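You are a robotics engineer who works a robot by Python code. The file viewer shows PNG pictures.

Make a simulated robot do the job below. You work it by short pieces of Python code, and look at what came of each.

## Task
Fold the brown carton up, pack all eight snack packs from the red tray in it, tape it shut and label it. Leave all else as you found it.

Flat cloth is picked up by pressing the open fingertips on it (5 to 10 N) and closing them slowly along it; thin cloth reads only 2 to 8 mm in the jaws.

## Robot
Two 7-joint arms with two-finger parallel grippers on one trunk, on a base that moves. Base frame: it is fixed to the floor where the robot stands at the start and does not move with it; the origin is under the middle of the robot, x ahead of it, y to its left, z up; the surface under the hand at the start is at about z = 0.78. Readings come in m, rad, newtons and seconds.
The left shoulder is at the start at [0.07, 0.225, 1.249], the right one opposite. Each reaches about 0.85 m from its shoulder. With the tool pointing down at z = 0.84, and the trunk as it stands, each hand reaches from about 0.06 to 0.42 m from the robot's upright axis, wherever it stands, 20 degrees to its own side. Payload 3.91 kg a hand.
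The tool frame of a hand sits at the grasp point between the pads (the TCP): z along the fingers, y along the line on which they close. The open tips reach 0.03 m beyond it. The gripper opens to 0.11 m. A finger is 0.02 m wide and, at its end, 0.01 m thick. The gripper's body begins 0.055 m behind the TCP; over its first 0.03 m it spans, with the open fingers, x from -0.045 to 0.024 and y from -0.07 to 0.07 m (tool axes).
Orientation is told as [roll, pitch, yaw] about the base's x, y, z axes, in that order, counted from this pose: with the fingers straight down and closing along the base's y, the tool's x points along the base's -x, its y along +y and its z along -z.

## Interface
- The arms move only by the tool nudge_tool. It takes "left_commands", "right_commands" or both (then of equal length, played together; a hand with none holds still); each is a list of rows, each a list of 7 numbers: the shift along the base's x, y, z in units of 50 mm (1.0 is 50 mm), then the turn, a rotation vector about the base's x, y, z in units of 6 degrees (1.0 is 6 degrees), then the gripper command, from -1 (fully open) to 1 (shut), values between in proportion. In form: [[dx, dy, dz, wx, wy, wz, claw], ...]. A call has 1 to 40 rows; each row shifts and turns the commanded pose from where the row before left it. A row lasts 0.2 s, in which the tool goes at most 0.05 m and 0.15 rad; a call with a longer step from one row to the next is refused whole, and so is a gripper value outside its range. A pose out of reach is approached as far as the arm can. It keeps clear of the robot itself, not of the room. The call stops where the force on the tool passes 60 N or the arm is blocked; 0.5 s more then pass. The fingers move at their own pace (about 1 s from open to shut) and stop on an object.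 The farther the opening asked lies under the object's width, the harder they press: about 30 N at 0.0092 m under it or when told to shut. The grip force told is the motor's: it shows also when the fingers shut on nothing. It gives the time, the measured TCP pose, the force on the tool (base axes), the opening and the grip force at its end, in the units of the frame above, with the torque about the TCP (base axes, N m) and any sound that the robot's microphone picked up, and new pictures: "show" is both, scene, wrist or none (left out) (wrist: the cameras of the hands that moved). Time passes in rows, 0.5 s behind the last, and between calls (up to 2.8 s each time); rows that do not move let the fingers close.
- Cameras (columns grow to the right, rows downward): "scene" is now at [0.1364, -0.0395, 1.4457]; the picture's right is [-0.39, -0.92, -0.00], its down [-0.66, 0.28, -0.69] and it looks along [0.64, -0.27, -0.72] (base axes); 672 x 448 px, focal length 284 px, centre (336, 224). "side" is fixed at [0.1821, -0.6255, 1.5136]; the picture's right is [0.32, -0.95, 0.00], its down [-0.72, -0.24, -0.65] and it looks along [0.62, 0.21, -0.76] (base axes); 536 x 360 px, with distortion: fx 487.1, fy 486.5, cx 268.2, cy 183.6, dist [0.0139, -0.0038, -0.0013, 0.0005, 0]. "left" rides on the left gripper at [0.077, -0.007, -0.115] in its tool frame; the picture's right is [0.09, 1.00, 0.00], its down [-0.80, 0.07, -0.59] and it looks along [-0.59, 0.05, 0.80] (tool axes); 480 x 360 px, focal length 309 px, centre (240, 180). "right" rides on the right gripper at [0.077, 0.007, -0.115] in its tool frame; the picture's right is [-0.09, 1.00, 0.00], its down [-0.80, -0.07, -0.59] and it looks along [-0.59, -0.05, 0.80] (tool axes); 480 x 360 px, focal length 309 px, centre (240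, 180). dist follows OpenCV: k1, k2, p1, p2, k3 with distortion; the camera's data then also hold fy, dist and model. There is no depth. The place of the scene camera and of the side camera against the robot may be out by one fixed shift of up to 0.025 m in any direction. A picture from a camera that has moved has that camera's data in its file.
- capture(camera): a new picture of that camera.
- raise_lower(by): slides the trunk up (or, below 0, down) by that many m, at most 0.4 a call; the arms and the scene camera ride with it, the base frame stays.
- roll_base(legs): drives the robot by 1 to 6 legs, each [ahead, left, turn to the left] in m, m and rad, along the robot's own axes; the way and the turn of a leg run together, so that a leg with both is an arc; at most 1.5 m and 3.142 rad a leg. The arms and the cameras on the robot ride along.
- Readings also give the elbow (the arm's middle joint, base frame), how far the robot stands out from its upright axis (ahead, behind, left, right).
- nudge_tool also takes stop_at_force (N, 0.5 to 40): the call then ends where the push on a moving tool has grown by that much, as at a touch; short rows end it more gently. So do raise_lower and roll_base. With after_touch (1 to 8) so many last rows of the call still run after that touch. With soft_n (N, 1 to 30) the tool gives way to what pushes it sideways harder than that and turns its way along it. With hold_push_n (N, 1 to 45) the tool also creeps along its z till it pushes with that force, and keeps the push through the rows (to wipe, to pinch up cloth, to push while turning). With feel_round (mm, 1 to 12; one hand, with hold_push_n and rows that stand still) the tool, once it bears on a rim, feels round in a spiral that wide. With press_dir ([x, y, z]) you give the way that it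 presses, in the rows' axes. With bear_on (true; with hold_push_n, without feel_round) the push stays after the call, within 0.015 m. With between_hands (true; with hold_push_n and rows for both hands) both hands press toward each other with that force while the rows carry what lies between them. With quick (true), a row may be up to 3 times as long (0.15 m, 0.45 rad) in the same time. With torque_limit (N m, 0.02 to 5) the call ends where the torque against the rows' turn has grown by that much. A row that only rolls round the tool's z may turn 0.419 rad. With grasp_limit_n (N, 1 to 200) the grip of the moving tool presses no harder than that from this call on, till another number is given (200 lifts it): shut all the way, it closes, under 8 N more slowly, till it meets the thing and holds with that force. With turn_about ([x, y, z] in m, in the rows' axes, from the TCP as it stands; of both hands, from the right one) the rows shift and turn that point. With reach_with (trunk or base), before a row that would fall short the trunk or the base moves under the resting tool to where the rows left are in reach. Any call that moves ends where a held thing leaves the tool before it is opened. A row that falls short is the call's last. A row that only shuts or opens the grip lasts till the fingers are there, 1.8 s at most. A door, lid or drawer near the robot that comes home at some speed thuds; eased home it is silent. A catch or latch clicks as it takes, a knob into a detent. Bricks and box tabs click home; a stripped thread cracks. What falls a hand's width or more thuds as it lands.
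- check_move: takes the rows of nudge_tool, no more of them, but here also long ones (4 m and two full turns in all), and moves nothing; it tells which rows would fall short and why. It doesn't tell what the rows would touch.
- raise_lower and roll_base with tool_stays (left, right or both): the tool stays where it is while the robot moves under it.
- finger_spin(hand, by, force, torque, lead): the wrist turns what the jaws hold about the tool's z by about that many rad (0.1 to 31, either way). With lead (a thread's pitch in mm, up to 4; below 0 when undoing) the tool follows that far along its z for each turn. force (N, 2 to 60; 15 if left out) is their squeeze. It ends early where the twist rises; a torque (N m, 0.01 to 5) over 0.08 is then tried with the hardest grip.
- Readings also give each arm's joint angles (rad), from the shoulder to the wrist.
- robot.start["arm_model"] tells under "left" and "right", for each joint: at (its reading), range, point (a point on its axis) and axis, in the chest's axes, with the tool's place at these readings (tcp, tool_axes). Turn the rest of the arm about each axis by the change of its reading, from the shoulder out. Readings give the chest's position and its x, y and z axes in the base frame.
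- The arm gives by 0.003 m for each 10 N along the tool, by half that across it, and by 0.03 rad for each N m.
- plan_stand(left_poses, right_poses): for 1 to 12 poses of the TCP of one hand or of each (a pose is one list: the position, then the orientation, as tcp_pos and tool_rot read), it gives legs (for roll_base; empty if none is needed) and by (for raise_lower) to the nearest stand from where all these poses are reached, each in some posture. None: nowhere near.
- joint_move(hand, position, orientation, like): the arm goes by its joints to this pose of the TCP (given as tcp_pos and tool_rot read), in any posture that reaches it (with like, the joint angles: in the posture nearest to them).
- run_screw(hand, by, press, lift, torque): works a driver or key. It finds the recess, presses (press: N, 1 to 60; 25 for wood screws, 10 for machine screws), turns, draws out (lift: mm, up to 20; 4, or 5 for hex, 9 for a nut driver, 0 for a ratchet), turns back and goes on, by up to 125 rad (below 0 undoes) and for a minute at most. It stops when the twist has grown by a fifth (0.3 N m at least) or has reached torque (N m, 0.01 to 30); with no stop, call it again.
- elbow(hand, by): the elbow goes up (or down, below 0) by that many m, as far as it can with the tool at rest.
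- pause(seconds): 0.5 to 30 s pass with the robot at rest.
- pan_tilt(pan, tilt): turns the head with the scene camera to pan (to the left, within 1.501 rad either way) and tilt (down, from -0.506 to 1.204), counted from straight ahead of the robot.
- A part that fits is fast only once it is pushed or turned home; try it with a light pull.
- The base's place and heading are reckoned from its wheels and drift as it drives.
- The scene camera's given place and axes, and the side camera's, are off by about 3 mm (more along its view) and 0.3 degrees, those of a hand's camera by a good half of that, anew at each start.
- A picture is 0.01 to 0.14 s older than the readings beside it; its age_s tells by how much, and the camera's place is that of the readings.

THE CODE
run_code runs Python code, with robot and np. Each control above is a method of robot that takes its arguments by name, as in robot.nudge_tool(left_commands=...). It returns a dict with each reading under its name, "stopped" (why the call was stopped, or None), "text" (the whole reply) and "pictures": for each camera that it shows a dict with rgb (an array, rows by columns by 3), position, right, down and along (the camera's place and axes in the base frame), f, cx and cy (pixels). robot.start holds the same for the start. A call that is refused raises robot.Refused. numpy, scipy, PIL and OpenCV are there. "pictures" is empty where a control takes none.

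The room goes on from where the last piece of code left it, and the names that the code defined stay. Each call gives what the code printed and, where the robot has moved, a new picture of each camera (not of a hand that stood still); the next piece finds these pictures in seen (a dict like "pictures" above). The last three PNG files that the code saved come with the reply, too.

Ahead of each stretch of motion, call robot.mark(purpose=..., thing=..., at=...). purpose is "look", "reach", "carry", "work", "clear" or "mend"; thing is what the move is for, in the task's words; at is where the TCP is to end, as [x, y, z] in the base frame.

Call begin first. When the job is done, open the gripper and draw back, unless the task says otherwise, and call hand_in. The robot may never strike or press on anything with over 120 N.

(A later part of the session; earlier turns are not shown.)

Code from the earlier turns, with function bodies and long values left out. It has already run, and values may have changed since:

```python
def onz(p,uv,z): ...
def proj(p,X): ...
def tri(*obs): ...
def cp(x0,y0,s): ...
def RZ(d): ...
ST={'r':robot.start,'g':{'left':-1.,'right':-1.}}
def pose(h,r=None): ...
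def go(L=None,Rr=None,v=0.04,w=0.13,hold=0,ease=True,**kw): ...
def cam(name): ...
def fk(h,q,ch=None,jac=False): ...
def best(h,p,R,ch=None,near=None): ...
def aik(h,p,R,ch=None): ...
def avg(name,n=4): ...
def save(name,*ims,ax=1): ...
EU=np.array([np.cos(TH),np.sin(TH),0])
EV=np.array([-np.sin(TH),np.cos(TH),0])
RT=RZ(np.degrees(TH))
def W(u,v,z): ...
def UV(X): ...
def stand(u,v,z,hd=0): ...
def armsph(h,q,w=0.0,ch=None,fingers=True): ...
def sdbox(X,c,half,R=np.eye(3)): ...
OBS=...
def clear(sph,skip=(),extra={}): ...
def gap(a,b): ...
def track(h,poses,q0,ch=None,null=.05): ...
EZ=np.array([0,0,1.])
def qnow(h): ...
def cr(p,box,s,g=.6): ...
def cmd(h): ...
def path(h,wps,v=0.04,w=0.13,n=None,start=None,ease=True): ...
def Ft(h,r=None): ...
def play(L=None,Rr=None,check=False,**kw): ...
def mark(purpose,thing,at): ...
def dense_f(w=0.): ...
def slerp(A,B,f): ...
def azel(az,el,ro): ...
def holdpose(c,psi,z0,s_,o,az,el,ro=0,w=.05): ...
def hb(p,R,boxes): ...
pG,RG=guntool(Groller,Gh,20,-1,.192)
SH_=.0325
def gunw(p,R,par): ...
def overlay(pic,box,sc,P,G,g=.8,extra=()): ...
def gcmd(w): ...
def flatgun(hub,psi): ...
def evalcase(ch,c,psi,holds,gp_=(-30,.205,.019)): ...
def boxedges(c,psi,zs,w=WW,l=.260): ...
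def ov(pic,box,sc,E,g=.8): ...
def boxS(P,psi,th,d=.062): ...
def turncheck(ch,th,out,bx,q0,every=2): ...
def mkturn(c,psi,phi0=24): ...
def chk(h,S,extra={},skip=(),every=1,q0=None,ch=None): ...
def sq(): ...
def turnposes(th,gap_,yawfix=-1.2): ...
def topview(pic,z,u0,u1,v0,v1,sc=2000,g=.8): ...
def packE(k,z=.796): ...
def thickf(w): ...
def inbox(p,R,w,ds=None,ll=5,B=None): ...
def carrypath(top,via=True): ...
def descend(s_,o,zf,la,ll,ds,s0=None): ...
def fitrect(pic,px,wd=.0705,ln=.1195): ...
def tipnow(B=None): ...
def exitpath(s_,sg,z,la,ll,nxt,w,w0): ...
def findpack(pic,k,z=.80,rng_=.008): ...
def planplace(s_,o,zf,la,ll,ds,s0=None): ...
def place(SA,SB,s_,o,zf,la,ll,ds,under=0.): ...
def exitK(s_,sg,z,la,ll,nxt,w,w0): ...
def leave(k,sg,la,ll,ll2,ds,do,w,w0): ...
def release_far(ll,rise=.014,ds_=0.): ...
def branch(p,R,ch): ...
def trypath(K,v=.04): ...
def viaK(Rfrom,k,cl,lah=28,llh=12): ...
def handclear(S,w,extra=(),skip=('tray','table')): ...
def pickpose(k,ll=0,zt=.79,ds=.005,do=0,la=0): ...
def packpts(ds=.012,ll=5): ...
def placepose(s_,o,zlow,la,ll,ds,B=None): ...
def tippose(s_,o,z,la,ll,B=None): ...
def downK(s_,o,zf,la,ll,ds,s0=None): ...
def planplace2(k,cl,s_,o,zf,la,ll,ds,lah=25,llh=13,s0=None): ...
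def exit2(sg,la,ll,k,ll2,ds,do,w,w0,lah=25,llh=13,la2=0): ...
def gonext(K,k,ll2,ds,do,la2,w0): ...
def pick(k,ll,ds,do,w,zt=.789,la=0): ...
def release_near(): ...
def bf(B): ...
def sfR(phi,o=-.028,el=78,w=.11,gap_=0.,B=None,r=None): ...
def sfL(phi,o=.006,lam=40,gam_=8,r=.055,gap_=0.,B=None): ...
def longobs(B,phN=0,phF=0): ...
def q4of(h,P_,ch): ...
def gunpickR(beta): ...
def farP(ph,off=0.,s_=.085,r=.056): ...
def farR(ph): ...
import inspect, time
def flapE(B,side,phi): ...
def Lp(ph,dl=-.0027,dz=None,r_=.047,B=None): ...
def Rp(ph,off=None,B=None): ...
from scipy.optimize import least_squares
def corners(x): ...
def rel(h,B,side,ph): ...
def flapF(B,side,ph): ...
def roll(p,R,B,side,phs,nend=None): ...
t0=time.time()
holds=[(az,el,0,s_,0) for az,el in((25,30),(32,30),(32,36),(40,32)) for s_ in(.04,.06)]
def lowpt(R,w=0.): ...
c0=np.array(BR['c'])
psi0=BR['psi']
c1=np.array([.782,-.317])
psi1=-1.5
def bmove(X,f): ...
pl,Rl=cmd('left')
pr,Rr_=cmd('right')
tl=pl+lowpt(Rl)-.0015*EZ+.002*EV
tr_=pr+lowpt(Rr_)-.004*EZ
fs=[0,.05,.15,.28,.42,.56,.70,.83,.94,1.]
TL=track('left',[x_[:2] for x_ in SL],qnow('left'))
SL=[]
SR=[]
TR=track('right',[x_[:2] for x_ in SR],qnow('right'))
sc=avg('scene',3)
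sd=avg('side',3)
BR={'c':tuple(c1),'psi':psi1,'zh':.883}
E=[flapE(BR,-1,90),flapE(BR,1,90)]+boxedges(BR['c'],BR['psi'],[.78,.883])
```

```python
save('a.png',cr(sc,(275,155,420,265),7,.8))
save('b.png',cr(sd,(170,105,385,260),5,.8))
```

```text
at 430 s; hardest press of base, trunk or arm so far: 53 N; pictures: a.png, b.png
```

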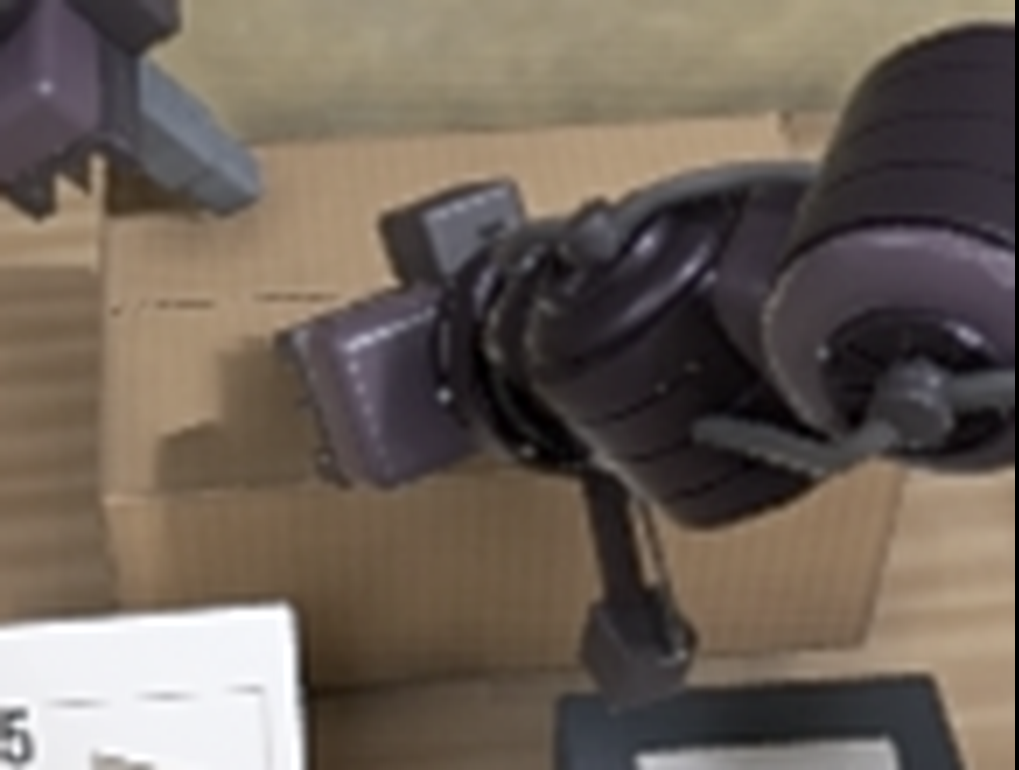

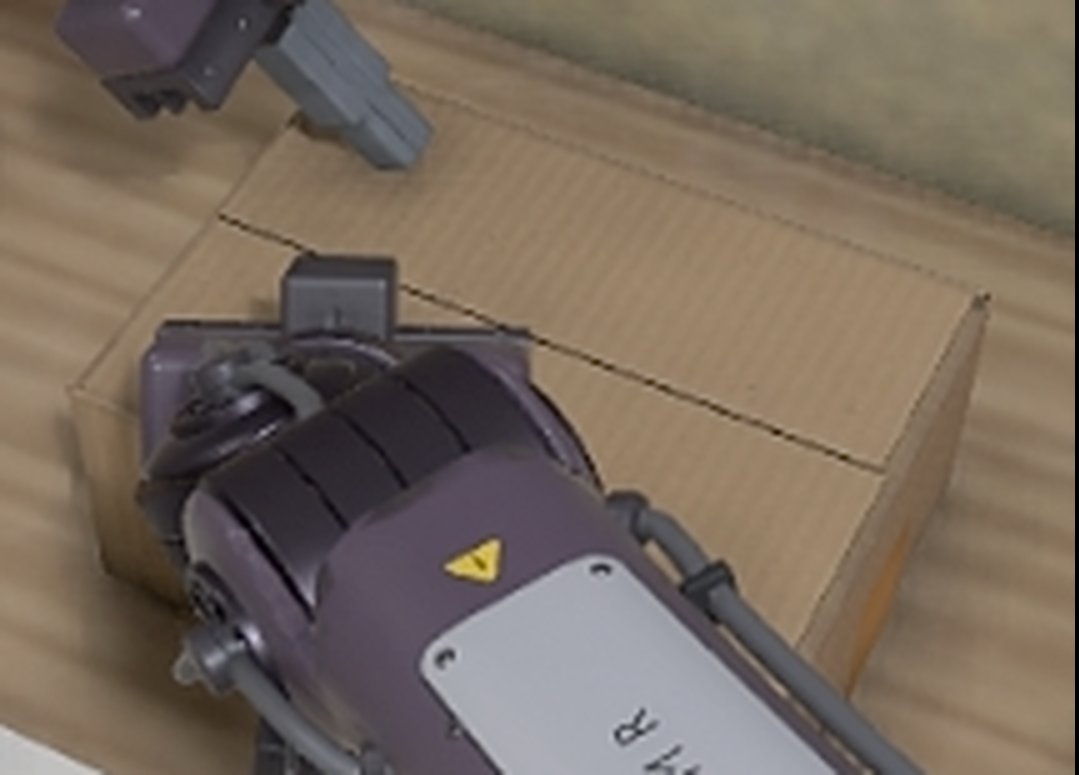

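```python
a=cp(275,155,7);b=cp(170,105,5)
def bpt(x,s_,o,z):
    d=RT@RZ(x[2])@np.array([0,1.,0]);l=np.cross(d,EZ);return W(x[0],x[1],z)+s_*d+o*l
ob=[(sd,(.128,0,.885),b(218,214)),(sd,(-.128,0,.885),b(884,471)),(sd,(-.13,.0905,.883),b(989,296)),(sd,(.13,-.0905,.883),b(68,391)),(sd,(.13,-.0905,.781),b(103,570)),
    (sc,(.128,0,.885),a(108,308)),(sc,(.13,-.0905,.883),a(102,499)),(sc,(-.13,.0905,.883),a(788,114)),(sc,(-.13,-.0905,.781),a(864,643))]
for sel in (ob,ob[:5],ob[5:]):
    s=least_squares(lambda x:np.concatenate([np.array(proj(p,bpt(x,*k)))-uv for p,k,uv in sel]),[.783,-.319,1]);print(s.x.round(4),s.fun.round(1))
    if sel is ob: xb=s.x
BR={'c':tuple(xb[:2]),'psi':xb[2],'zh':.883};dB=RT@RZ(xb[2])@np.array([0,1.,0]);lB=np.cross(dB,EZ)
def so(X): X=X-W(*BR['c'],.885);return np.round([X@dB,X@lB,X[2]],4)
for h in('left','right'): p,R=pose(h);print(h,so(p+lowpt(R)))
box=([*BR['c'],.8325],[.091,.13,.0525],RZ(xb[2]))
spL=armsph('left',qnow('left'))
for az,el in((25,30),(28,32),(32,30),(30,34),(26,34)):
  for s_ in(.06,.07):
    p,R=holdpose(BR['c'],BR['psi'],.885,s_,0,az,el,0,.06);q,m,E_=best('right',p,R,near=qnow('right'));sp=armsph('right',q,.06)
    ev=evalcase(stand(.11,-.265,1.16,-16),BR['c'],BR['psi'],[(az,el,0,s_,0)],gp_=(-29,.212,.019))
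    print(az,el,s_,q.round(2),clear(sp),hb(p,R,{'box':box}),round(gap(sp,spL),3),ev[0][0][0])
```

```text
[ 0.783 -0.321  1.664] [-1.   0.2  1.4  0.4  0.5  0.1 -0.4 -0.5  0.   0.2  0.  -0.4 -0.5 -0.2 -0.4 -0.  -0.3  0. ]
[ 0.783 -0.32   1.609] [-1.1  0.   1.2  0.2  0.4  0.  -0.5 -0.7 -0.1 -0. ]
[ 0.782 -0.321  1.795] [ 0.3 -0.2 -0.1  0.1 -0.3  0.   0.1  0.1]
left [ 0.092  0.047 -0.003]
right [ 0.049 -0.037 -0.001]
25 30 0.06 [ 1.6   0.35 -1.96  1.5  -0.25 -0.45  1.93] (0.012, 'disp') (0.03, 'box') 0.035 0.043
25 30 0.07 [ 1.53  0.35 -1.87  1.48 -0.28 -0.47  1.87] (0.013, 'disp') (0.03, 'box') 0.032 0.05
28 32 0.06 [ 1.63  0.34 -1.98  1.48 -0.27 -0.36  1.93] (0.018, 'disp') (0.03, 'box') 0.034 0.037
28 32 0.07 [ 1.56  0.34 -1.88  1.46 -0.31 -0.39  1.87] (0.018, 'disp') (0.03, 'box') 0.031 0.044
32 30 0.06 [ 1.63  0.37 -2.01  1.48 -0.17 -0.3   1.87] (0.01, 'disp') (0.022, 'box') 0.04 0.032
32 30 0.07 [ 1.62  0.35 -2.    1.46 -0.19 -0.31  1.87] (0.015, 'disp') (0.022, 'box') 0.036 0.04
30 34 0.06 [ 1.59  0.36 -1.9   1.45 -0.34 -0.31  1.87] (0.023, 'disp') (0.029, 'box') 0.034 0.032
30 34 0.07 [ 1.55  0.35 -1.84  1.44 -0.37 -0.33  1.83] (0.025, 'disp') (0.029, 'box') 0.03 0.034
26 34 0.06 [ 1.56  0.35 -1.85  1.46 -0.39 -0.4   1.9 ] (0.023, 'disp') (0.035, 'box') 0.031 0.037
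26 34 0.07 [ 1.52  0.33 -1.8   1.45 -0.41 -0.42  1.87] (0.023, 'disp') (0.035, 'box') 0.028 0.045
at 430 s; hardest press of base, trunk or arm so far: 53 N; pictures: none, as the robot has not moved
```

```python
def hp(s_,o,az,el,w,dz): 
    p,R=holdpose(BR['c'],BR['psi'],.8845+dz,s_,o,az,el,0,w);return p,R,w
K=[hp(.050,-.036,26,36.5,.03,-.004),hp(.052,-.034,26.5,36,.06,-.0035),hp(.055,-.030,27,35,.06,-.0035),hp(.060,-.020,27.5,34,.06,-.0035),hp(.065,-.009,28,33,.06,-.004),hp(.069,-.001,28,32.3,.06,-.005),hp(.071,.002,28,32,.06,-.007),hp(.070,.001,28,32,.06,-.0105)]
SR=[(p,R,gcmd(w)) for p,R,w in K]
SR[0]=(SR[0][0],SR[0][1],gcmd(.06))
pl,Rl=cmd('left');SL=[(pl-.003*EU,Rl,1.),(pl-.006*EU,Rl,1.)]
print(UV(cmd('right')[0]),[UV(x_[0]) for x_ in SR],[x_[2] for x_ in SR])
mark('work','long flaps of the carton',SR[-1][0])
r=play(SL,SR+[SR[-1]]*2)
p,R=pose('right');print(so(p+lowpt(R,.06)))
sc=avg('scene',2);sd=avg('side',2)
save('a.png',cr(sc,(275,155,420,265),5,.8),cr(sd,(170,105,385,260),3.5,.8))
save('b.png',cr(cam('left'),(0,0,480,240),2,.7))
```

```text
[ 0.728 -0.282  0.903] [array([ 0.729, -0.28 ,  0.906]), array([ 0.731, -0.278,  0.907]), array([ 0.735, -0.276,  0.906]), array([ 0.744, -0.271,  0.906]), array([ 0.755, -0.266,  0.905]), array([ 0.762, -0.262,  0.904]), array([ 0.765, -0.26 ,  0.902]), array([ 0.764, -0.261,  0.898])] [-0.09090909090909083, -0.09090909090909083, -0.09090909090909083, -0.09090909090909083, -0.09090909090909083, -0.09090909090909083, -0.09090909090909083, -0.09090909090909083]
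t 432.1 stopped None | base [0.0576, -0.2747, -0.31] chest z 1.1485
  left uvz [ 0.829 -0.216  0.913] z [ 0.24 -0.56 -0.8 ] F [ 3.2 -1.8 10.2] T [-0.17 -0.12  0.03] w 0.0 gf 21.8 q [ 1.48  0.43 -1.43  0.79 -1.08  0.28  0.49]
  right uvz [ 0.765 -0.26   0.907] z [ 0.75  0.43 -0.51] F [ 0.1  0.  14.4] T [ 0.12 -0.29 -0.01] w 0.0601 gf 0.1 q [ 1.64  0.3  -2.01  1.45 -0.22 -0.37  1.96]
  dev left [-0.4  0.4  6.6] mm 1.1 deg
  dev right [0.4 0.2 8.6] mm 1.3 deg
[ 0.07   0.002 -0.002]
at 432 s; hardest press of base, trunk or arm so far: 53 N; pictures: scene, right, side, a.png, b.png
```

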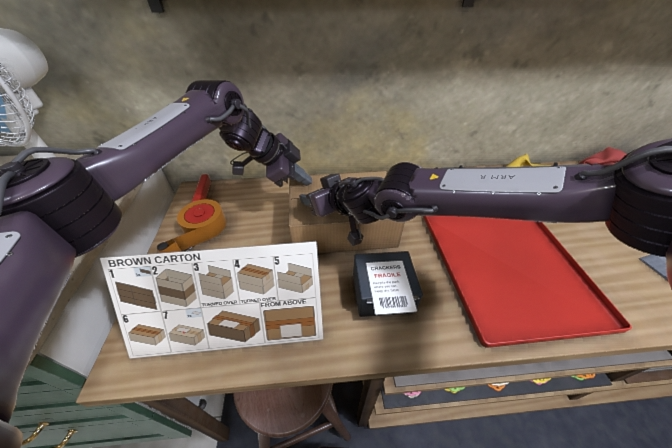

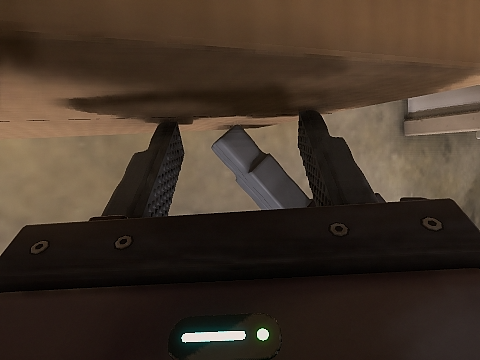

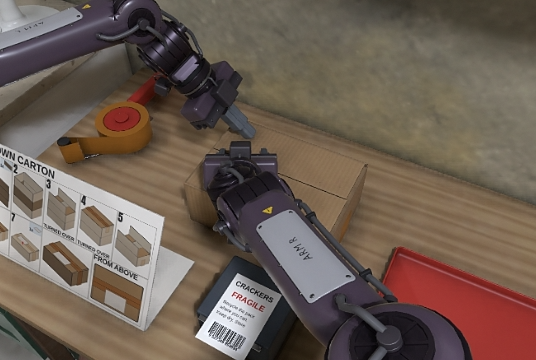

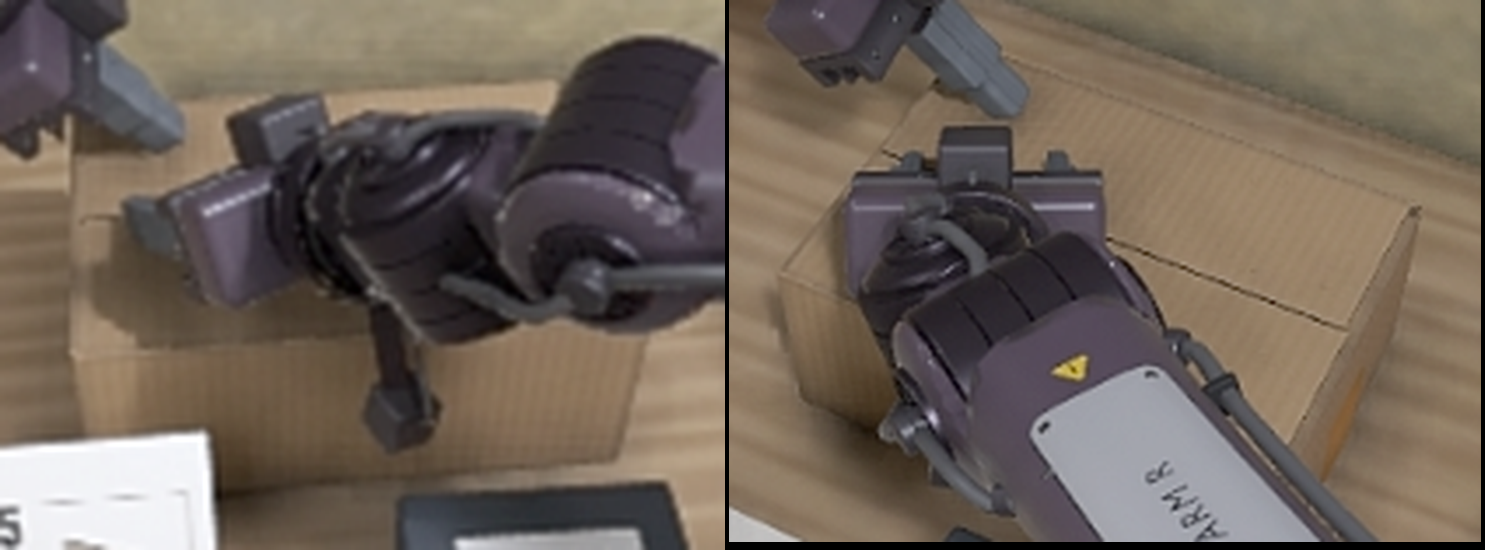

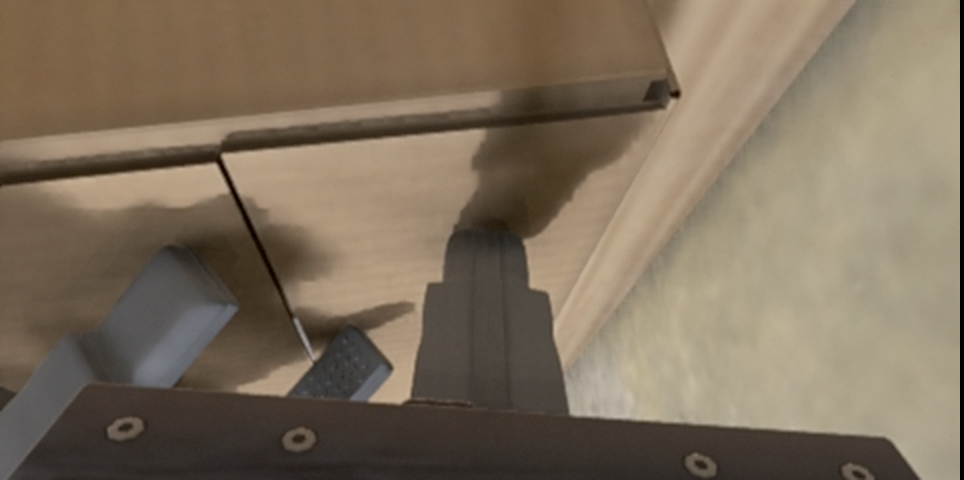

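```python
sc=avg('scene',4);sd=avg('side',4)
P_,G_=flatgun((.796,.037),0)
save('a.png',overlay(sc,(145,160,255,265),7,P_,G_),overlay(sd,(50,70,190,175),7,P_,G_))
save('b.png',cr(sc,(145,160,255,265),7,.8),cr(sd,(50,70,190,175),7,.8))
print(RT.T@RG, RT.T@gunpickR(20))
```

```text
[[ 0.94   0.014  0.342]
 [ 0.013 -1.     0.005]
 [ 0.342  0.    -0.94 ]] [[ 0.94  -0.     0.342]
 [-0.    -1.    -0.   ]
 [ 0.342  0.    -0.94 ]]
at 432 s; hardest press of base, trunk or arm so far: 53 N; pictures: a.png, b.png
```

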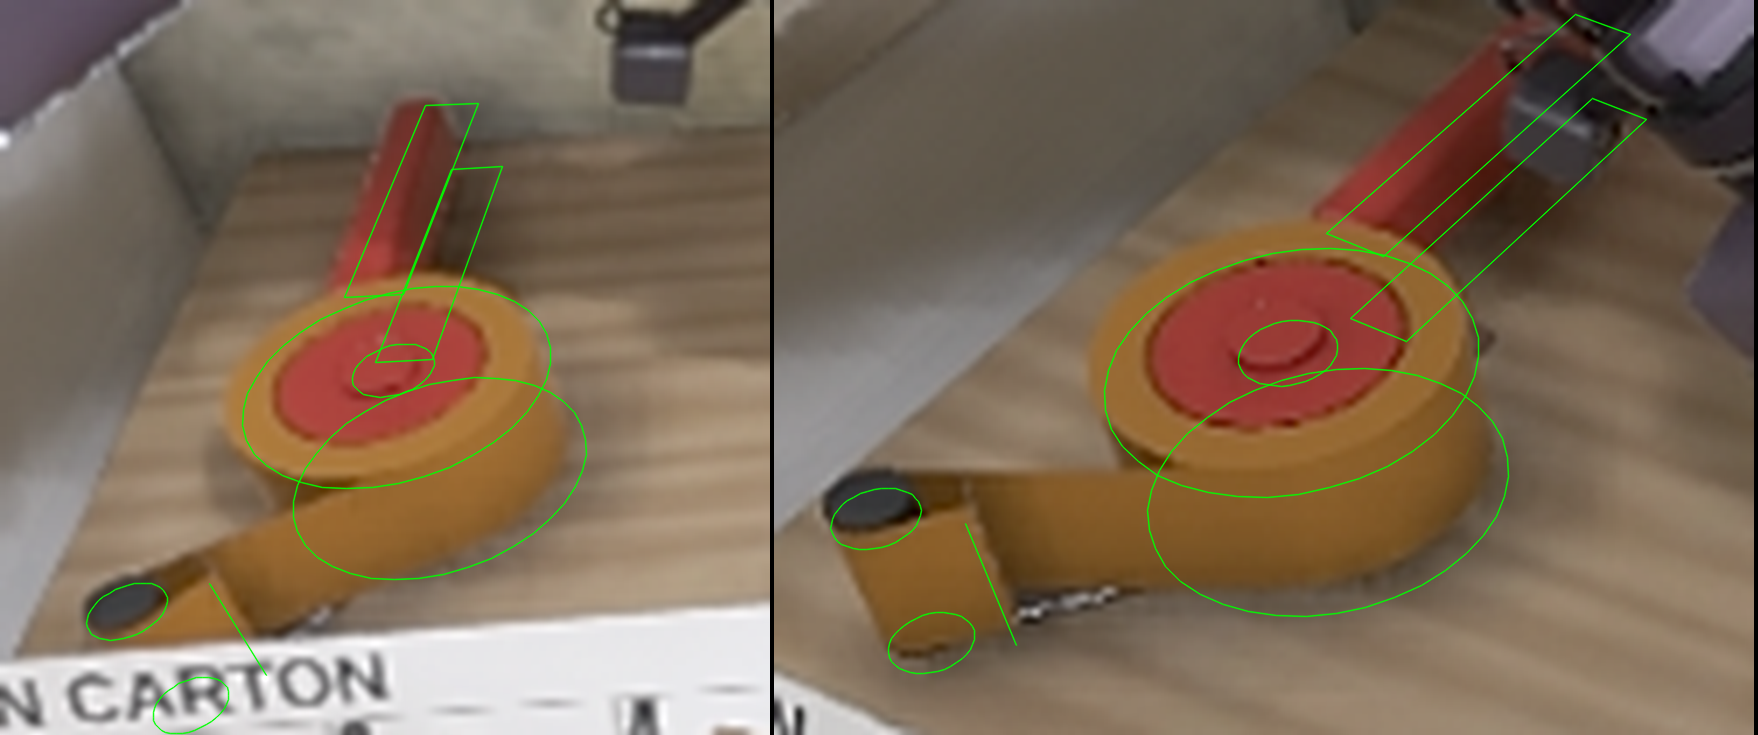

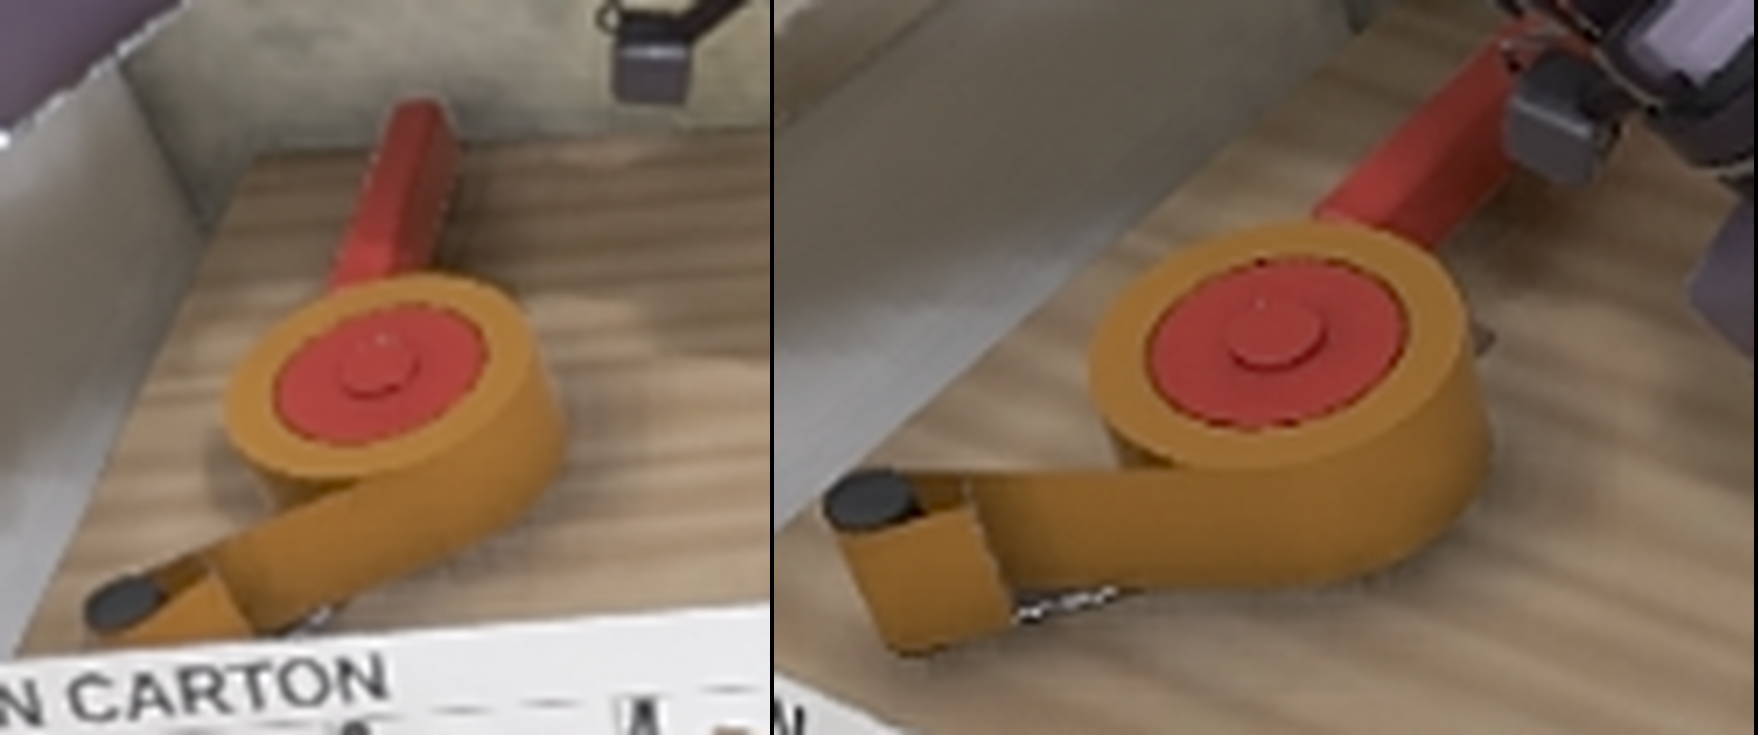

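```python
a=cp(145,160,7);b=cp(50,70,7)
hub,e=tri((sc,a(378,366)),(sd,b(1275-774,331)));print('hub',UV(hub).round(4),e)
rol,e=tri((sc,a(124,600)),(sd,b(872-774,497)));print('roller',UV(rol).round(4),e)
print('handle end',UV(onz(sc,a(418,102),.824)).round(4),'handle mid',UV(onz(sc,a(372,230),.824)).round(4),UV(onz(sd,b(1420-774,150),.824)).round(4))
d=UV(hub-rol);print('psi',np.degrees(np.arctan2(d[1],d[0])-np.arctan2(-.0595,.1045)),np.hypot(*d[:2]),np.hypot(.1045,.0595), SH_)
```

```text
hub [0.799 0.044 0.838] [0.0014, 0.0014]
roller [0.693 0.096 0.838] [0.0013, 0.0013]
handle end [0.981 0.078 0.824] handle mid [0.894 0.075 0.824] [0.899 0.074 0.824]
psi 3.516952191293838 0.118879952757433 0.12025181911305957 0.0325
at 432 s; hardest press of base, trunk or arm so far: 53 N; pictures: none, as the robot has not moved
```

```python
RG2=RZ(3)@gunpickR(20);pG=W(.879,.0748,.820)
pl,Rl=cmd('left')
K=[(pl+W(0,.004,.025),Rl,0.),(W(.835,-.17,.975),slerp(Rl,RG2,.15),.01),(W(.85,-.03,.975),slerp(Rl,RG2,.65),.05),(pG-.085*RG2[:,2],RG2,.05),(pG-.045*RG2[:,2],RG2,.05)]
S=path('left',K,v=.04,w=.13)
T=chk('left',S,{'box':box})
spR=armsph('right',qnow('right'),.06)
print([round(gap(armsph('left',q,.05),spR),3) for q,e in T])
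S2=path('left',K+[(pG,RG2,.05),(W(.86,.074,.89),RG2,.05),(W(.80,.071,.975),RG2,.05)],v=.04,w=.13)
play(S2,check=True);
chk('left',S2[-10:],skip=('gun','gun2','handle'),q0=T[-1][0]);
```

```text
l 0 [ 0.829 -0.213  0.925] [ 1.51  0.43 -1.43  0.79 -1.13  0.28  0.51] e0.000 (0.008, 'box')
l 1 [ 0.832 -0.194  0.95 ] [ 1.6   0.41 -1.49  0.73 -1.2   0.35  0.39] e0.000 (0.032, 'box')
l 2 [ 0.835 -0.173  0.972] [ 1.68  0.37 -1.59  0.62 -1.27  0.43  0.23] e0.000 (0.054, 'box')
l 3 [ 0.837 -0.152  0.975] [ 1.72  0.33 -1.7   0.53 -1.3   0.51  0.07] e0.000 (0.065, 'box')
l 4 [ 0.839 -0.131  0.975] [ 1.75  0.29 -1.83  0.45 -1.32  0.59 -0.08] e0.000 (0.075, 'box')
l 5 [ 0.841 -0.11   0.975] [ 1.77  0.26 -1.97  0.4  -1.31  0.69 -0.21] e0.000 (0.087, 'box')
l 6 [ 0.844 -0.089  0.975] [ 1.79  0.26 -2.09  0.4  -1.28  0.75 -0.31] e0.000 (0.098, 'box')
l 7 [ 0.846 -0.068  0.975] [ 1.81  0.27 -2.18  0.41 -1.26  0.78 -0.41] e0.000 (0.095, 'wall')
l 8 [ 0.848 -0.047  0.975] [ 1.82  0.29 -2.24  0.44 -1.23  0.78 -0.51] e0.000 (0.09, 'wall')
l 9 [ 0.85  -0.026  0.972] [ 1.84  0.33 -2.26  0.49 -1.2   0.73 -0.61] e0.000 (0.086, 'wall')
l 10 [ 0.85  -0.004  0.956] [ 1.84  0.4  -2.24  0.59 -1.16  0.63 -0.7 ] e0.000 (0.081, 'gun')
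l 11 [0.85  0.018 0.94 ] [ 1.84  0.47 -2.24  0.68 -1.1   0.54 -0.78] e0.000 (0.066, 'gun')
l 12 [0.85  0.041 0.924] [ 1.84  0.53 -2.26  0.75 -1.03  0.47 -0.87] e0.000 (0.052, 'gun')
l 13 [0.85  0.063 0.908] [ 1.84  0.58 -2.29  0.82 -0.96  0.41 -0.96] e0.000 (0.038, 'gun')
l 14 [0.857 0.074 0.881] [ 1.78  0.57 -2.31  0.77 -0.89  0.4  -1.  ] e0.000 (0.017, 'gun')
l 15 [0.864 0.074 0.862] [ 1.72  0.53 -2.32  0.69 -0.85  0.43 -1.  ] e0.000 (0.008, 'handle')
[0.02, 0.032, 0.054, 0.069, 0.088, 0.11, 0.133, 0.149, 0.163, 0.176, 0.178, 0.181, 0.189, 0.202, 0.21, 0.21]
every row is in reach
l 0 [0.85  0.036 0.927] [ 1.84  0.52 -2.25  0.74 -1.05  0.48 -0.85] e0.000 (0.062, 'fan')
l 1 [0.85  0.058 0.911] [ 1.84  0.57 -2.28  0.8  -0.98  0.42 -0.94] e0.000 (0.044, 'fan')
l 2 [0.854 0.073 0.889] [ 1.8   0.59 -2.31  0.8  -0.91  0.39 -1.  ] e0.000 (0.031, 'fan')
l 3 [0.867 0.074 0.853] [ 1.68  0.51 -2.32  0.64 -0.84  0.45 -1.  ] e0.000 (0.031, 'fan')
l 4 [0.878 0.075 0.824] [ 1.56  0.41 -2.37  0.42 -0.77  0.55 -0.99] e0.000 (0.012, 'table')
l 5 [0.868 0.074 0.861] [ 1.69  0.51 -2.29  0.62 -0.87  0.44 -1.04] e0.000 (0.031, 'fan')
l 6 [0.855 0.074 0.897] [ 1.8   0.59 -2.26  0.78 -0.95  0.38 -1.04] e0.000 (0.031, 'fan')
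l 7 [0.833 0.073 0.928] [ 1.91  0.68 -2.24  0.96 -1.02  0.31 -1.03] e0.000 (0.032, 'fan')
l 8 [0.811 0.072 0.959] [ 2.02  0.76 -2.23  1.11 -1.09  0.27 -1.01] e0.000 (0.033, 'fan')
l 9 [0.8   0.071 0.975] [ 2.07  0.79 -2.23  1.17 -1.13  0.25 -1.  ] e0.000 (0.034, 'fan')
at 432 s; hardest press of base, trunk or arm so far: 53 N; pictures: scene, side
```

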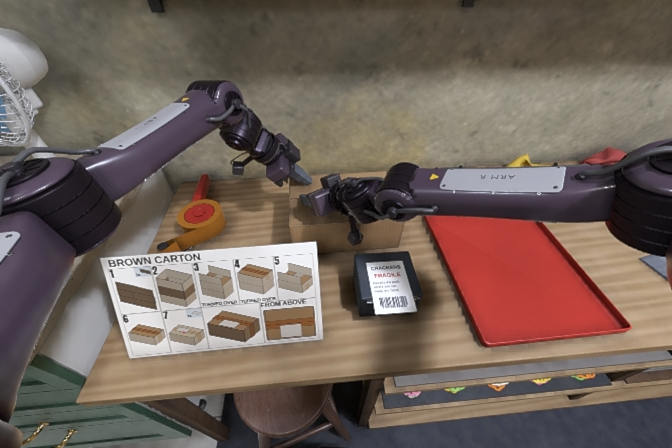

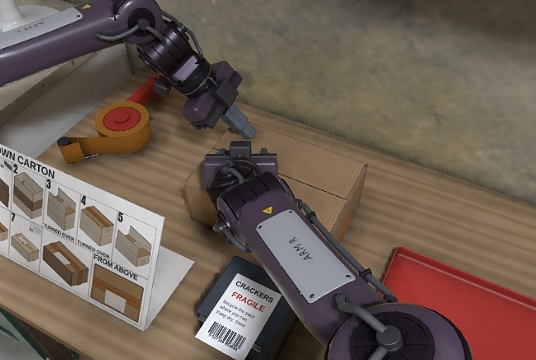

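```python
print(OBS['fan'],OBS['counter'])
K=[(pl+W(-.002,.004,.025),Rl,0.),(W(.812,-.17,.965),slerp(Rl,RG2,.15),.01),(W(.82,-.03,.955),slerp(Rl,RG2,.65),.05),(pG-.085*RG2[:,2],RG2,.05),(pG-.045*RG2[:,2],RG2,.05)]
S=path('left',K,v=.04,w=.13)
T=chk('left',S,{'box':box},every=2)
for q,e in T[::3]+[T[-1]]:
    sp=armsph('left',q,.05);X=sp[:,:3]@RT;d=sdbox(X,*OBS['fan'])-sp[:,3];i=np.argmin(d);print(i,X[i].round(3),round(d[i],3),'elbow',UV(fk('left',q)[2][3]))
print(UV(ST['r']['left_elbow']) if 'left_elbow' in ST['r'] else [k for k in ST['r'] if 'elbow' in k])
Q,m,E_=aik('left',pG-.045*RG2[:,2],RG2)
o=np.argsort(E_[:,2])
for i in o[::max(len(o)//10,1)]: print(Q[i].round(2),round(m[i],2),UV(E_[i]),clear(armsph('left',Q[i],.05),skip=('gun','gun2','handle')))
```

```text
([0.82, 0.35, 1.16], [0.14, 0.175, 0.24], array([[1., 0., 0.],
       [0., 1., 0.],
       [0., 0., 1.]])) ([0.72, 0.68, 0.46], [0.32, 0.5, 0.46], array([[1., 0., 0.],
       [0., 1., 0.],
       [0., 0., 1.]]))
l 0 [ 0.828 -0.214  0.925] [ 1.51  0.44 -1.42  0.81 -1.12  0.28  0.51] e0.000 (0.008, 'box')
l 2 [ 0.813 -0.173  0.962] [ 1.63  0.5  -1.5   0.86 -1.25  0.32  0.32] e0.000 (0.045, 'box')
l 4 [ 0.814 -0.131  0.962] [ 1.7   0.49 -1.64  0.8  -1.31  0.37  0.03] e0.000 (0.065, 'box')
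l 6 [ 0.817 -0.089  0.959] [ 1.75  0.5  -1.76  0.76 -1.33  0.4  -0.25] e0.000 (0.088, 'box')
l 8 [ 0.819 -0.047  0.956] [ 1.79  0.53 -1.86  0.77 -1.32  0.38 -0.49] e0.000 (0.082, 'gun')
l 10 [ 0.828 -0.004  0.941] [ 1.8   0.56 -1.96  0.78 -1.25  0.35 -0.73] e0.000 (0.066, 'gun')
l 12 [0.84  0.041 0.917] [ 1.79  0.6  -2.06  0.78 -1.14  0.31 -0.96] e0.000 (0.045, 'gun')
l 14 [0.857 0.074 0.881] [ 1.72  0.59 -2.13  0.71 -0.99  0.31 -1.13] e0.000 (0.017, 'gun')
l 15 [0.864 0.074 0.862] [ 1.66  0.54 -2.14  0.62 -0.96  0.34 -1.14] e0.000 (0.008, 'handle')
9 [ 0.594 -0.013  1.137] 0.165 elbow [0.496 0.03  1.132]
9 [0.589 0.008 1.183] 0.148 elbow [0.49  0.048 1.173]
108 [0.841 0.053 1.078] 0.122 elbow [0.488 0.049 1.192]
108 [0.867 0.078 1.101] 0.097 elbow [0.48  0.065 1.202]
46 [0.824 0.117 0.999] 0.058 elbow [0.476 0.078 1.192]
47 [0.864 0.144 0.922] 0.031 elbow [0.486 0.063 1.159]
47 [0.864 0.144 0.922] 0.031 elbow [0.486 0.063 1.159]
[0.497 0.025 1.123]
[ 0.89  0.22  0.24  0.89 -0.02 -1.45  3.  ] 0.0 [ 0.451 -0.002  0.979] (0.002, 'card')
[ 0.96  0.15  0.26  0.81  0.55 -1.4   2.47] 0.25 [ 0.463 -0.025  0.994] (0.01, 'card')
[ 1.01  0.41  0.05  0.67 -0.88 -1.27 -2.42] 0.51 [0.462 0.047 1.019] (0.013, 'fan')
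[ 1.11  0.48 -0.17  0.55 -1.04 -1.1  -2.2 ] 0.43 [0.469 0.06  1.046] (0.006, 'fan')
[ 1.24  0.52 -0.51  0.44 -1.14 -0.84 -2.  ] 0.33 [0.477 0.065 1.077] (0.009, 'fan')
[ 1.36  0.53 -0.9   0.37 -1.19 -0.54 -1.83] 0.28 [0.484 0.06  1.103] (0.022, 'fan')
[ 1.44  0.52 -1.26  0.36 -1.19 -0.26 -1.67] 0.27 [0.488 0.055 1.118] (0.031, 'fan')
[ 1.51  0.52 -1.59  0.42 -1.15  0.   -1.49] 0.31 [0.489 0.055 1.13 ] (0.031, 'fan')
[ 1.58  0.54 -1.89  0.52 -1.07  0.2  -1.31] 0.4 [0.488 0.06  1.144] (0.031, 'fan')
[1.68 0.11 2.22 0.63 0.94 0.36 0.8 ] 0.21 [ 0.505 -0.03   1.167] (0.031, 'fan')
[1.79 0.15 2.54 0.77 0.66 0.54 0.47] 0.02 [ 0.501 -0.022  1.195] (0.031, 'fan')
at 432 s; hardest press of base, trunk or arm so far: 53 N; pictures: none, as the robot has not moved
```

```python
mark('reach','tape gun',pG)
r=play(L=S+[S[-1]])
P_,G_=flatgun((.799,.044),3)
lc=cam('left');sd=cam('side');sc=cam('scene')
save('a.png',overlay(lc,(0,0,480,360),2,P_,G_))
save('b.png',cr(sc,(275,155,420,265),5,.8),cr(sd,(170,105,385,260),3.5,.8))
```

```text
t 436.0 stopped None | base [0.0576, -0.2747, -0.31] chest z 1.1486
  left uvz [0.863 0.073 0.863] z [ 0.35  0.01 -0.94] F [0.1 0.6 1. ] T [0.01 0.01 0.01] w 0.0501 gf 0.0 q [ 1.67  0.53 -2.2   0.63 -0.92  0.38 -1.09]
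  right uvz [ 0.765 -0.26   0.908] z [ 0.75  0.43 -0.51] F [ 1.   0.5 15.9] T [ 0.07 -0.31  0.02] w 0.0601 gf 0.0 q [ 1.64  0.3  -2.01  1.46 -0.23 -0.38  1.96]
  dev left [-0.4 -0.7  0.2] mm 0.4 deg
at 436 s; hardest press of base, trunk or arm so far: 53 N; pictures: scene, left, side, a.png, b.png
```

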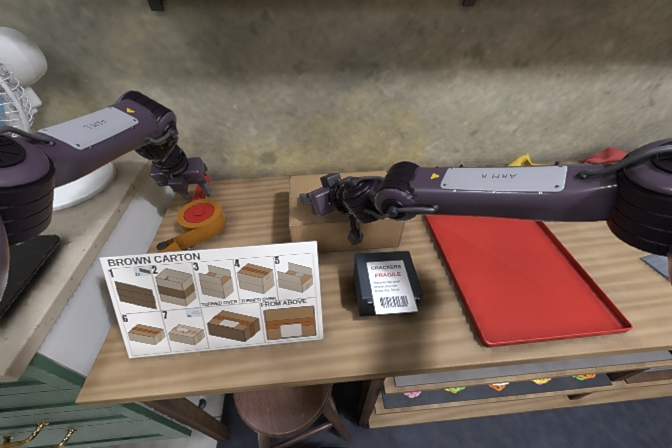

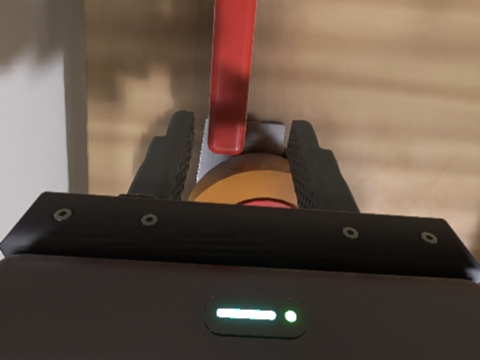

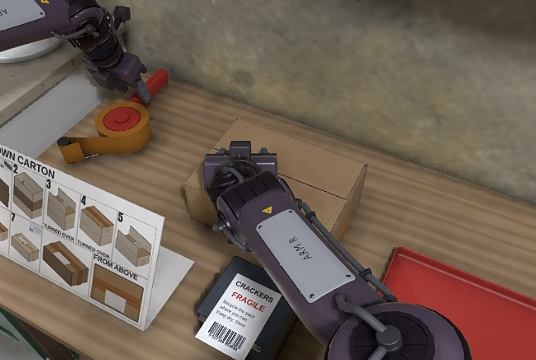

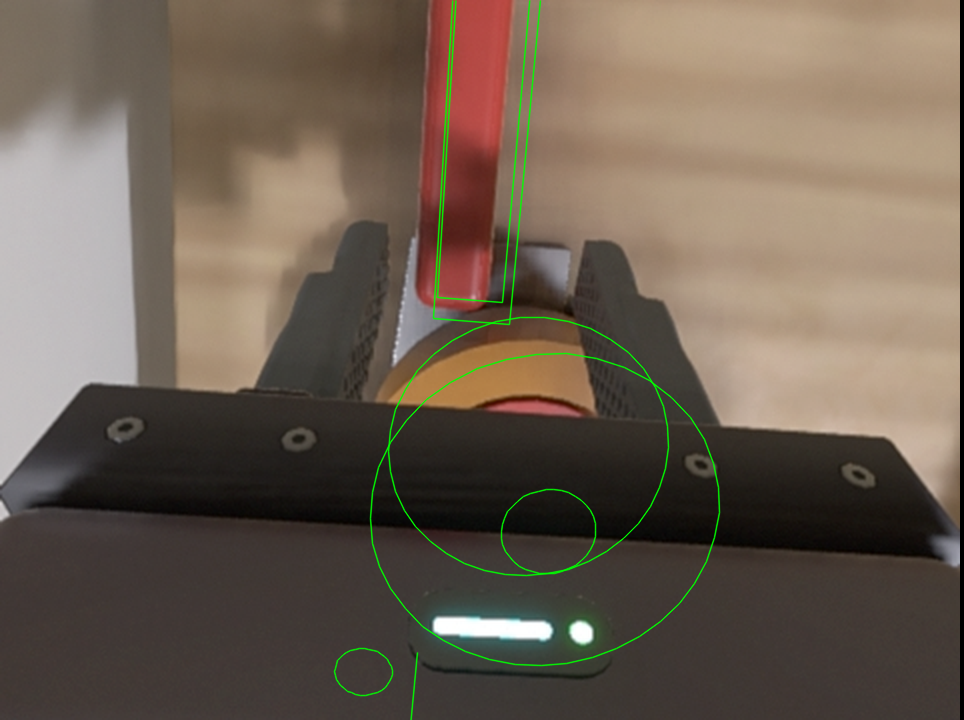

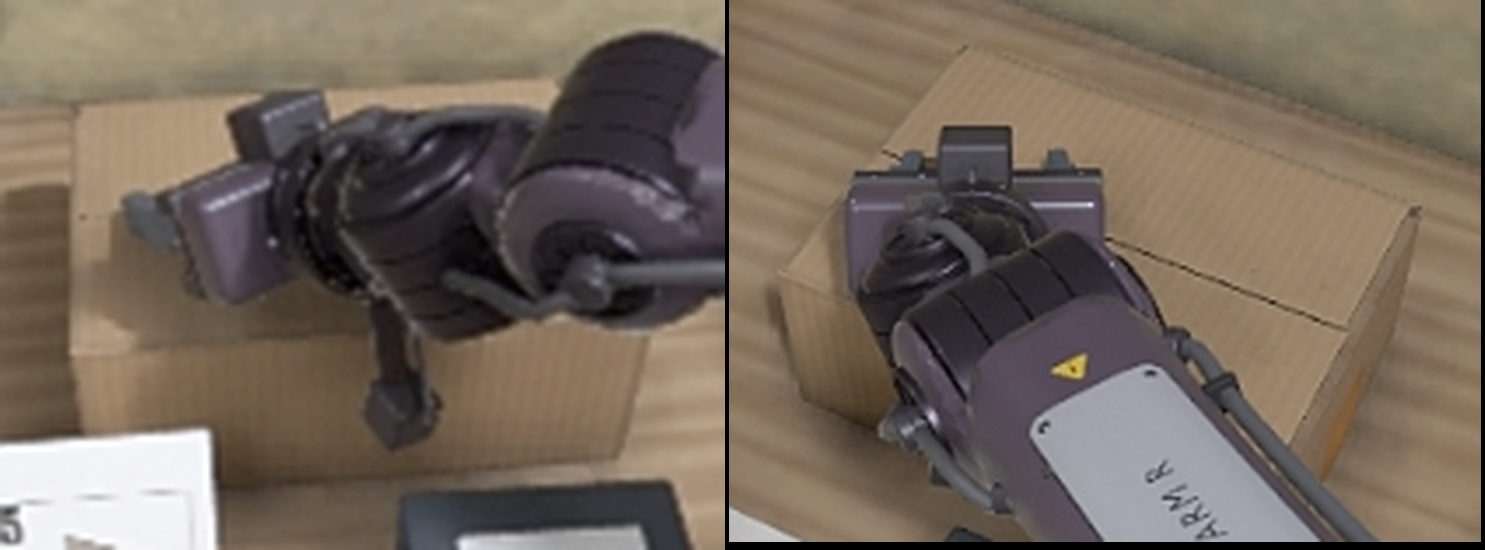

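```python
RG2=RZ(3.6)@gunpickR(20);pG=W(.879,.0785,.820)
r=go(L=[(pG-.025*RG2[:,2],RG2,.05),(pG,RG2,.05)],v=.02,hold=1)
if np.linalg.norm(Ft('left'))<4:
    r=play(L=[(pG,RG2,1.)]*2,grasp_limit_n=5)
save('a.png',cr(cam('left'),(0,0,480,360),1.5,.8),cr(cam('side'),(50,40,200,175),4,.8))
```

```text
t 437.5 stopped None | base [0.0576, -0.2747, -0.31] chest z 1.1495
  left uvz [0.878 0.077 0.821] z [ 0.35  0.02 -0.94] F [ 0.2  1.  -0.7] T [ 0.   -0.01  0.  ] w 0.0501 gf 0.0 q [ 1.48  0.35 -2.29  0.26 -0.82  0.57 -1.09]
  right uvz [ 0.765 -0.26   0.908] z [ 0.75  0.43 -0.51] F [-0.6  0.2 15.2] T [ 0.11 -0.3  -0.03] w 0.0602 gf 0.0 q [ 1.64  0.3  -2.02  1.45 -0.22 -0.38  1.96]
  dev left [-1.2 -1.1  0.6] mm 0.4 deg
t 440.6 stopped None | base [0.0576, -0.2747, -0.31] chest z 1.1446
  left uvz [0.878 0.078 0.82 ] z [ 0.35  0.02 -0.94] F [0.  0.2 0.1] T [ 0.05  0.02 -0.07] w 0.0219 gf 4.9 q [ 1.5   0.37 -2.31  0.3  -0.82  0.56 -1.07]
  right uvz [ 0.765 -0.26   0.908] z [ 0.75  0.43 -0.51] F [-0.   0.2 14.7] T [ 0.09 -0.29  0.01] w 0.0602 gf 0.1 q [ 1.64  0.3  -2.01  1.46 -0.23 -0.38  1.96]
  dev left [-1.1 -0.9  0.1] mm 0.4 deg
at 441 s; hardest press of base, trunk or arm so far: 53 N; pictures: scene, left, side, a.png
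```

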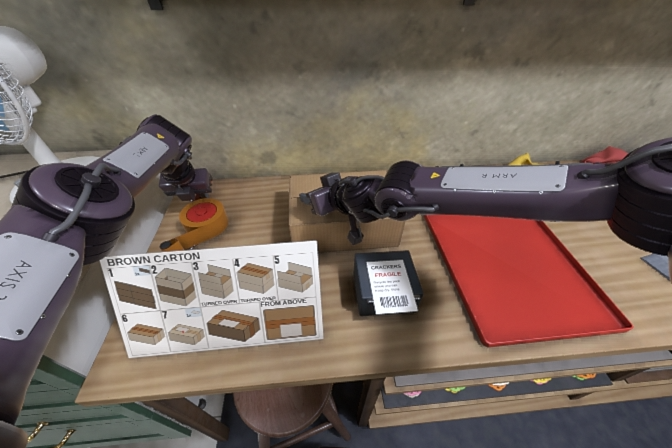

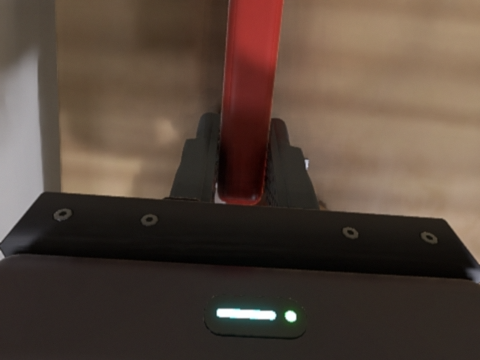

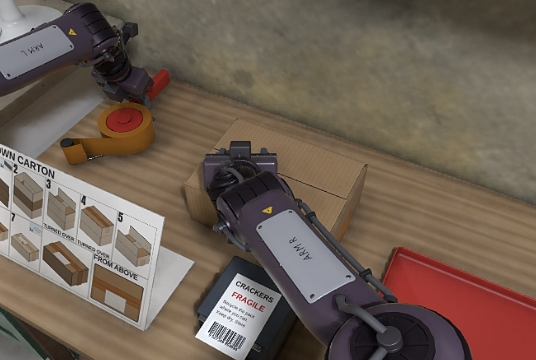

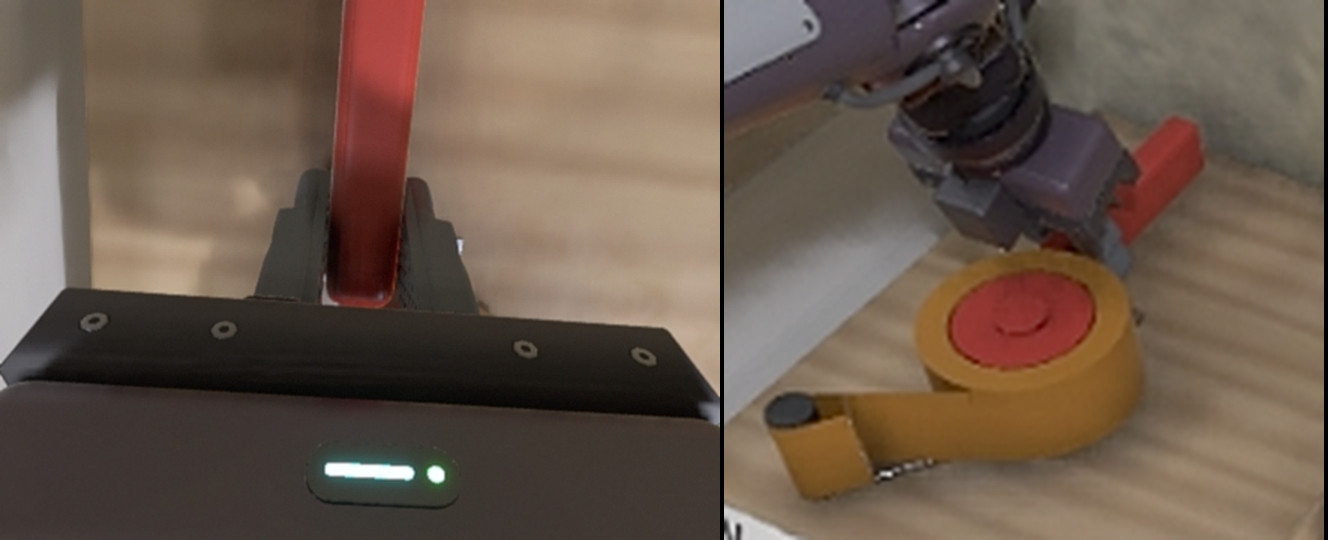

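```python
hG=RZ(3.6)@EU
def arc2(de): a0=np.radians(7.4);a_=a0+np.radians(de);return pG+.2168*(np.cos(a_)-np.cos(a0))*hG+.2168*(np.sin(a_)-np.sin(a0))*EZ
S=[(arc2(d_),RG2,1.) for d_ in (2,5.5,10,15,20,25,30,35,40,44.5,48,50,50)]
mark('carry','tape gun',S[-1][0])
r=play(L=S)
sc=cam('scene');sd=cam('side');lc=cam('left')
GPt=(-30,.198,.014)
P_,G_=gunw(*pose('left'),GPt)
save('a.png',overlay(sc,(120,110,260,265),5,P_-.004*EV,G_),overlay(sd,(20,0,190,180),4.3,P_-.004*EV,G_))
save('b.png',overlay(lc,(0,0,480,360),2,P_,G_))
```

```text
t 444.3 stopped None | base [0.0576, -0.2747, -0.31] chest z 1.1493
  left uvz [0.785 0.073 0.974] z [ 0.34  0.02 -0.94] F [-0.3  0.2 -3.4] T [ 0.16  0.01 -0.06] w 0.0219 gf 5.0 q [ 1.96  0.88 -2.    1.21 -1.24  0.1  -1.05]
  right uvz [ 0.765 -0.259  0.908] z [ 0.75  0.43 -0.51] F [ 0.6  0.2 15.4] T [ 0.13 -0.28 -0.02] w 0.0602 gf 0.1 q [ 1.64  0.3  -2.02  1.45 -0.22 -0.38  1.96]
  dev left [ 3.7  0.4 -0.8] mm 0.2 deg
at 444 s; hardest press of base, trunk or arm so far: 53 N; pictures: scene, left, side, a.png, b.png
```

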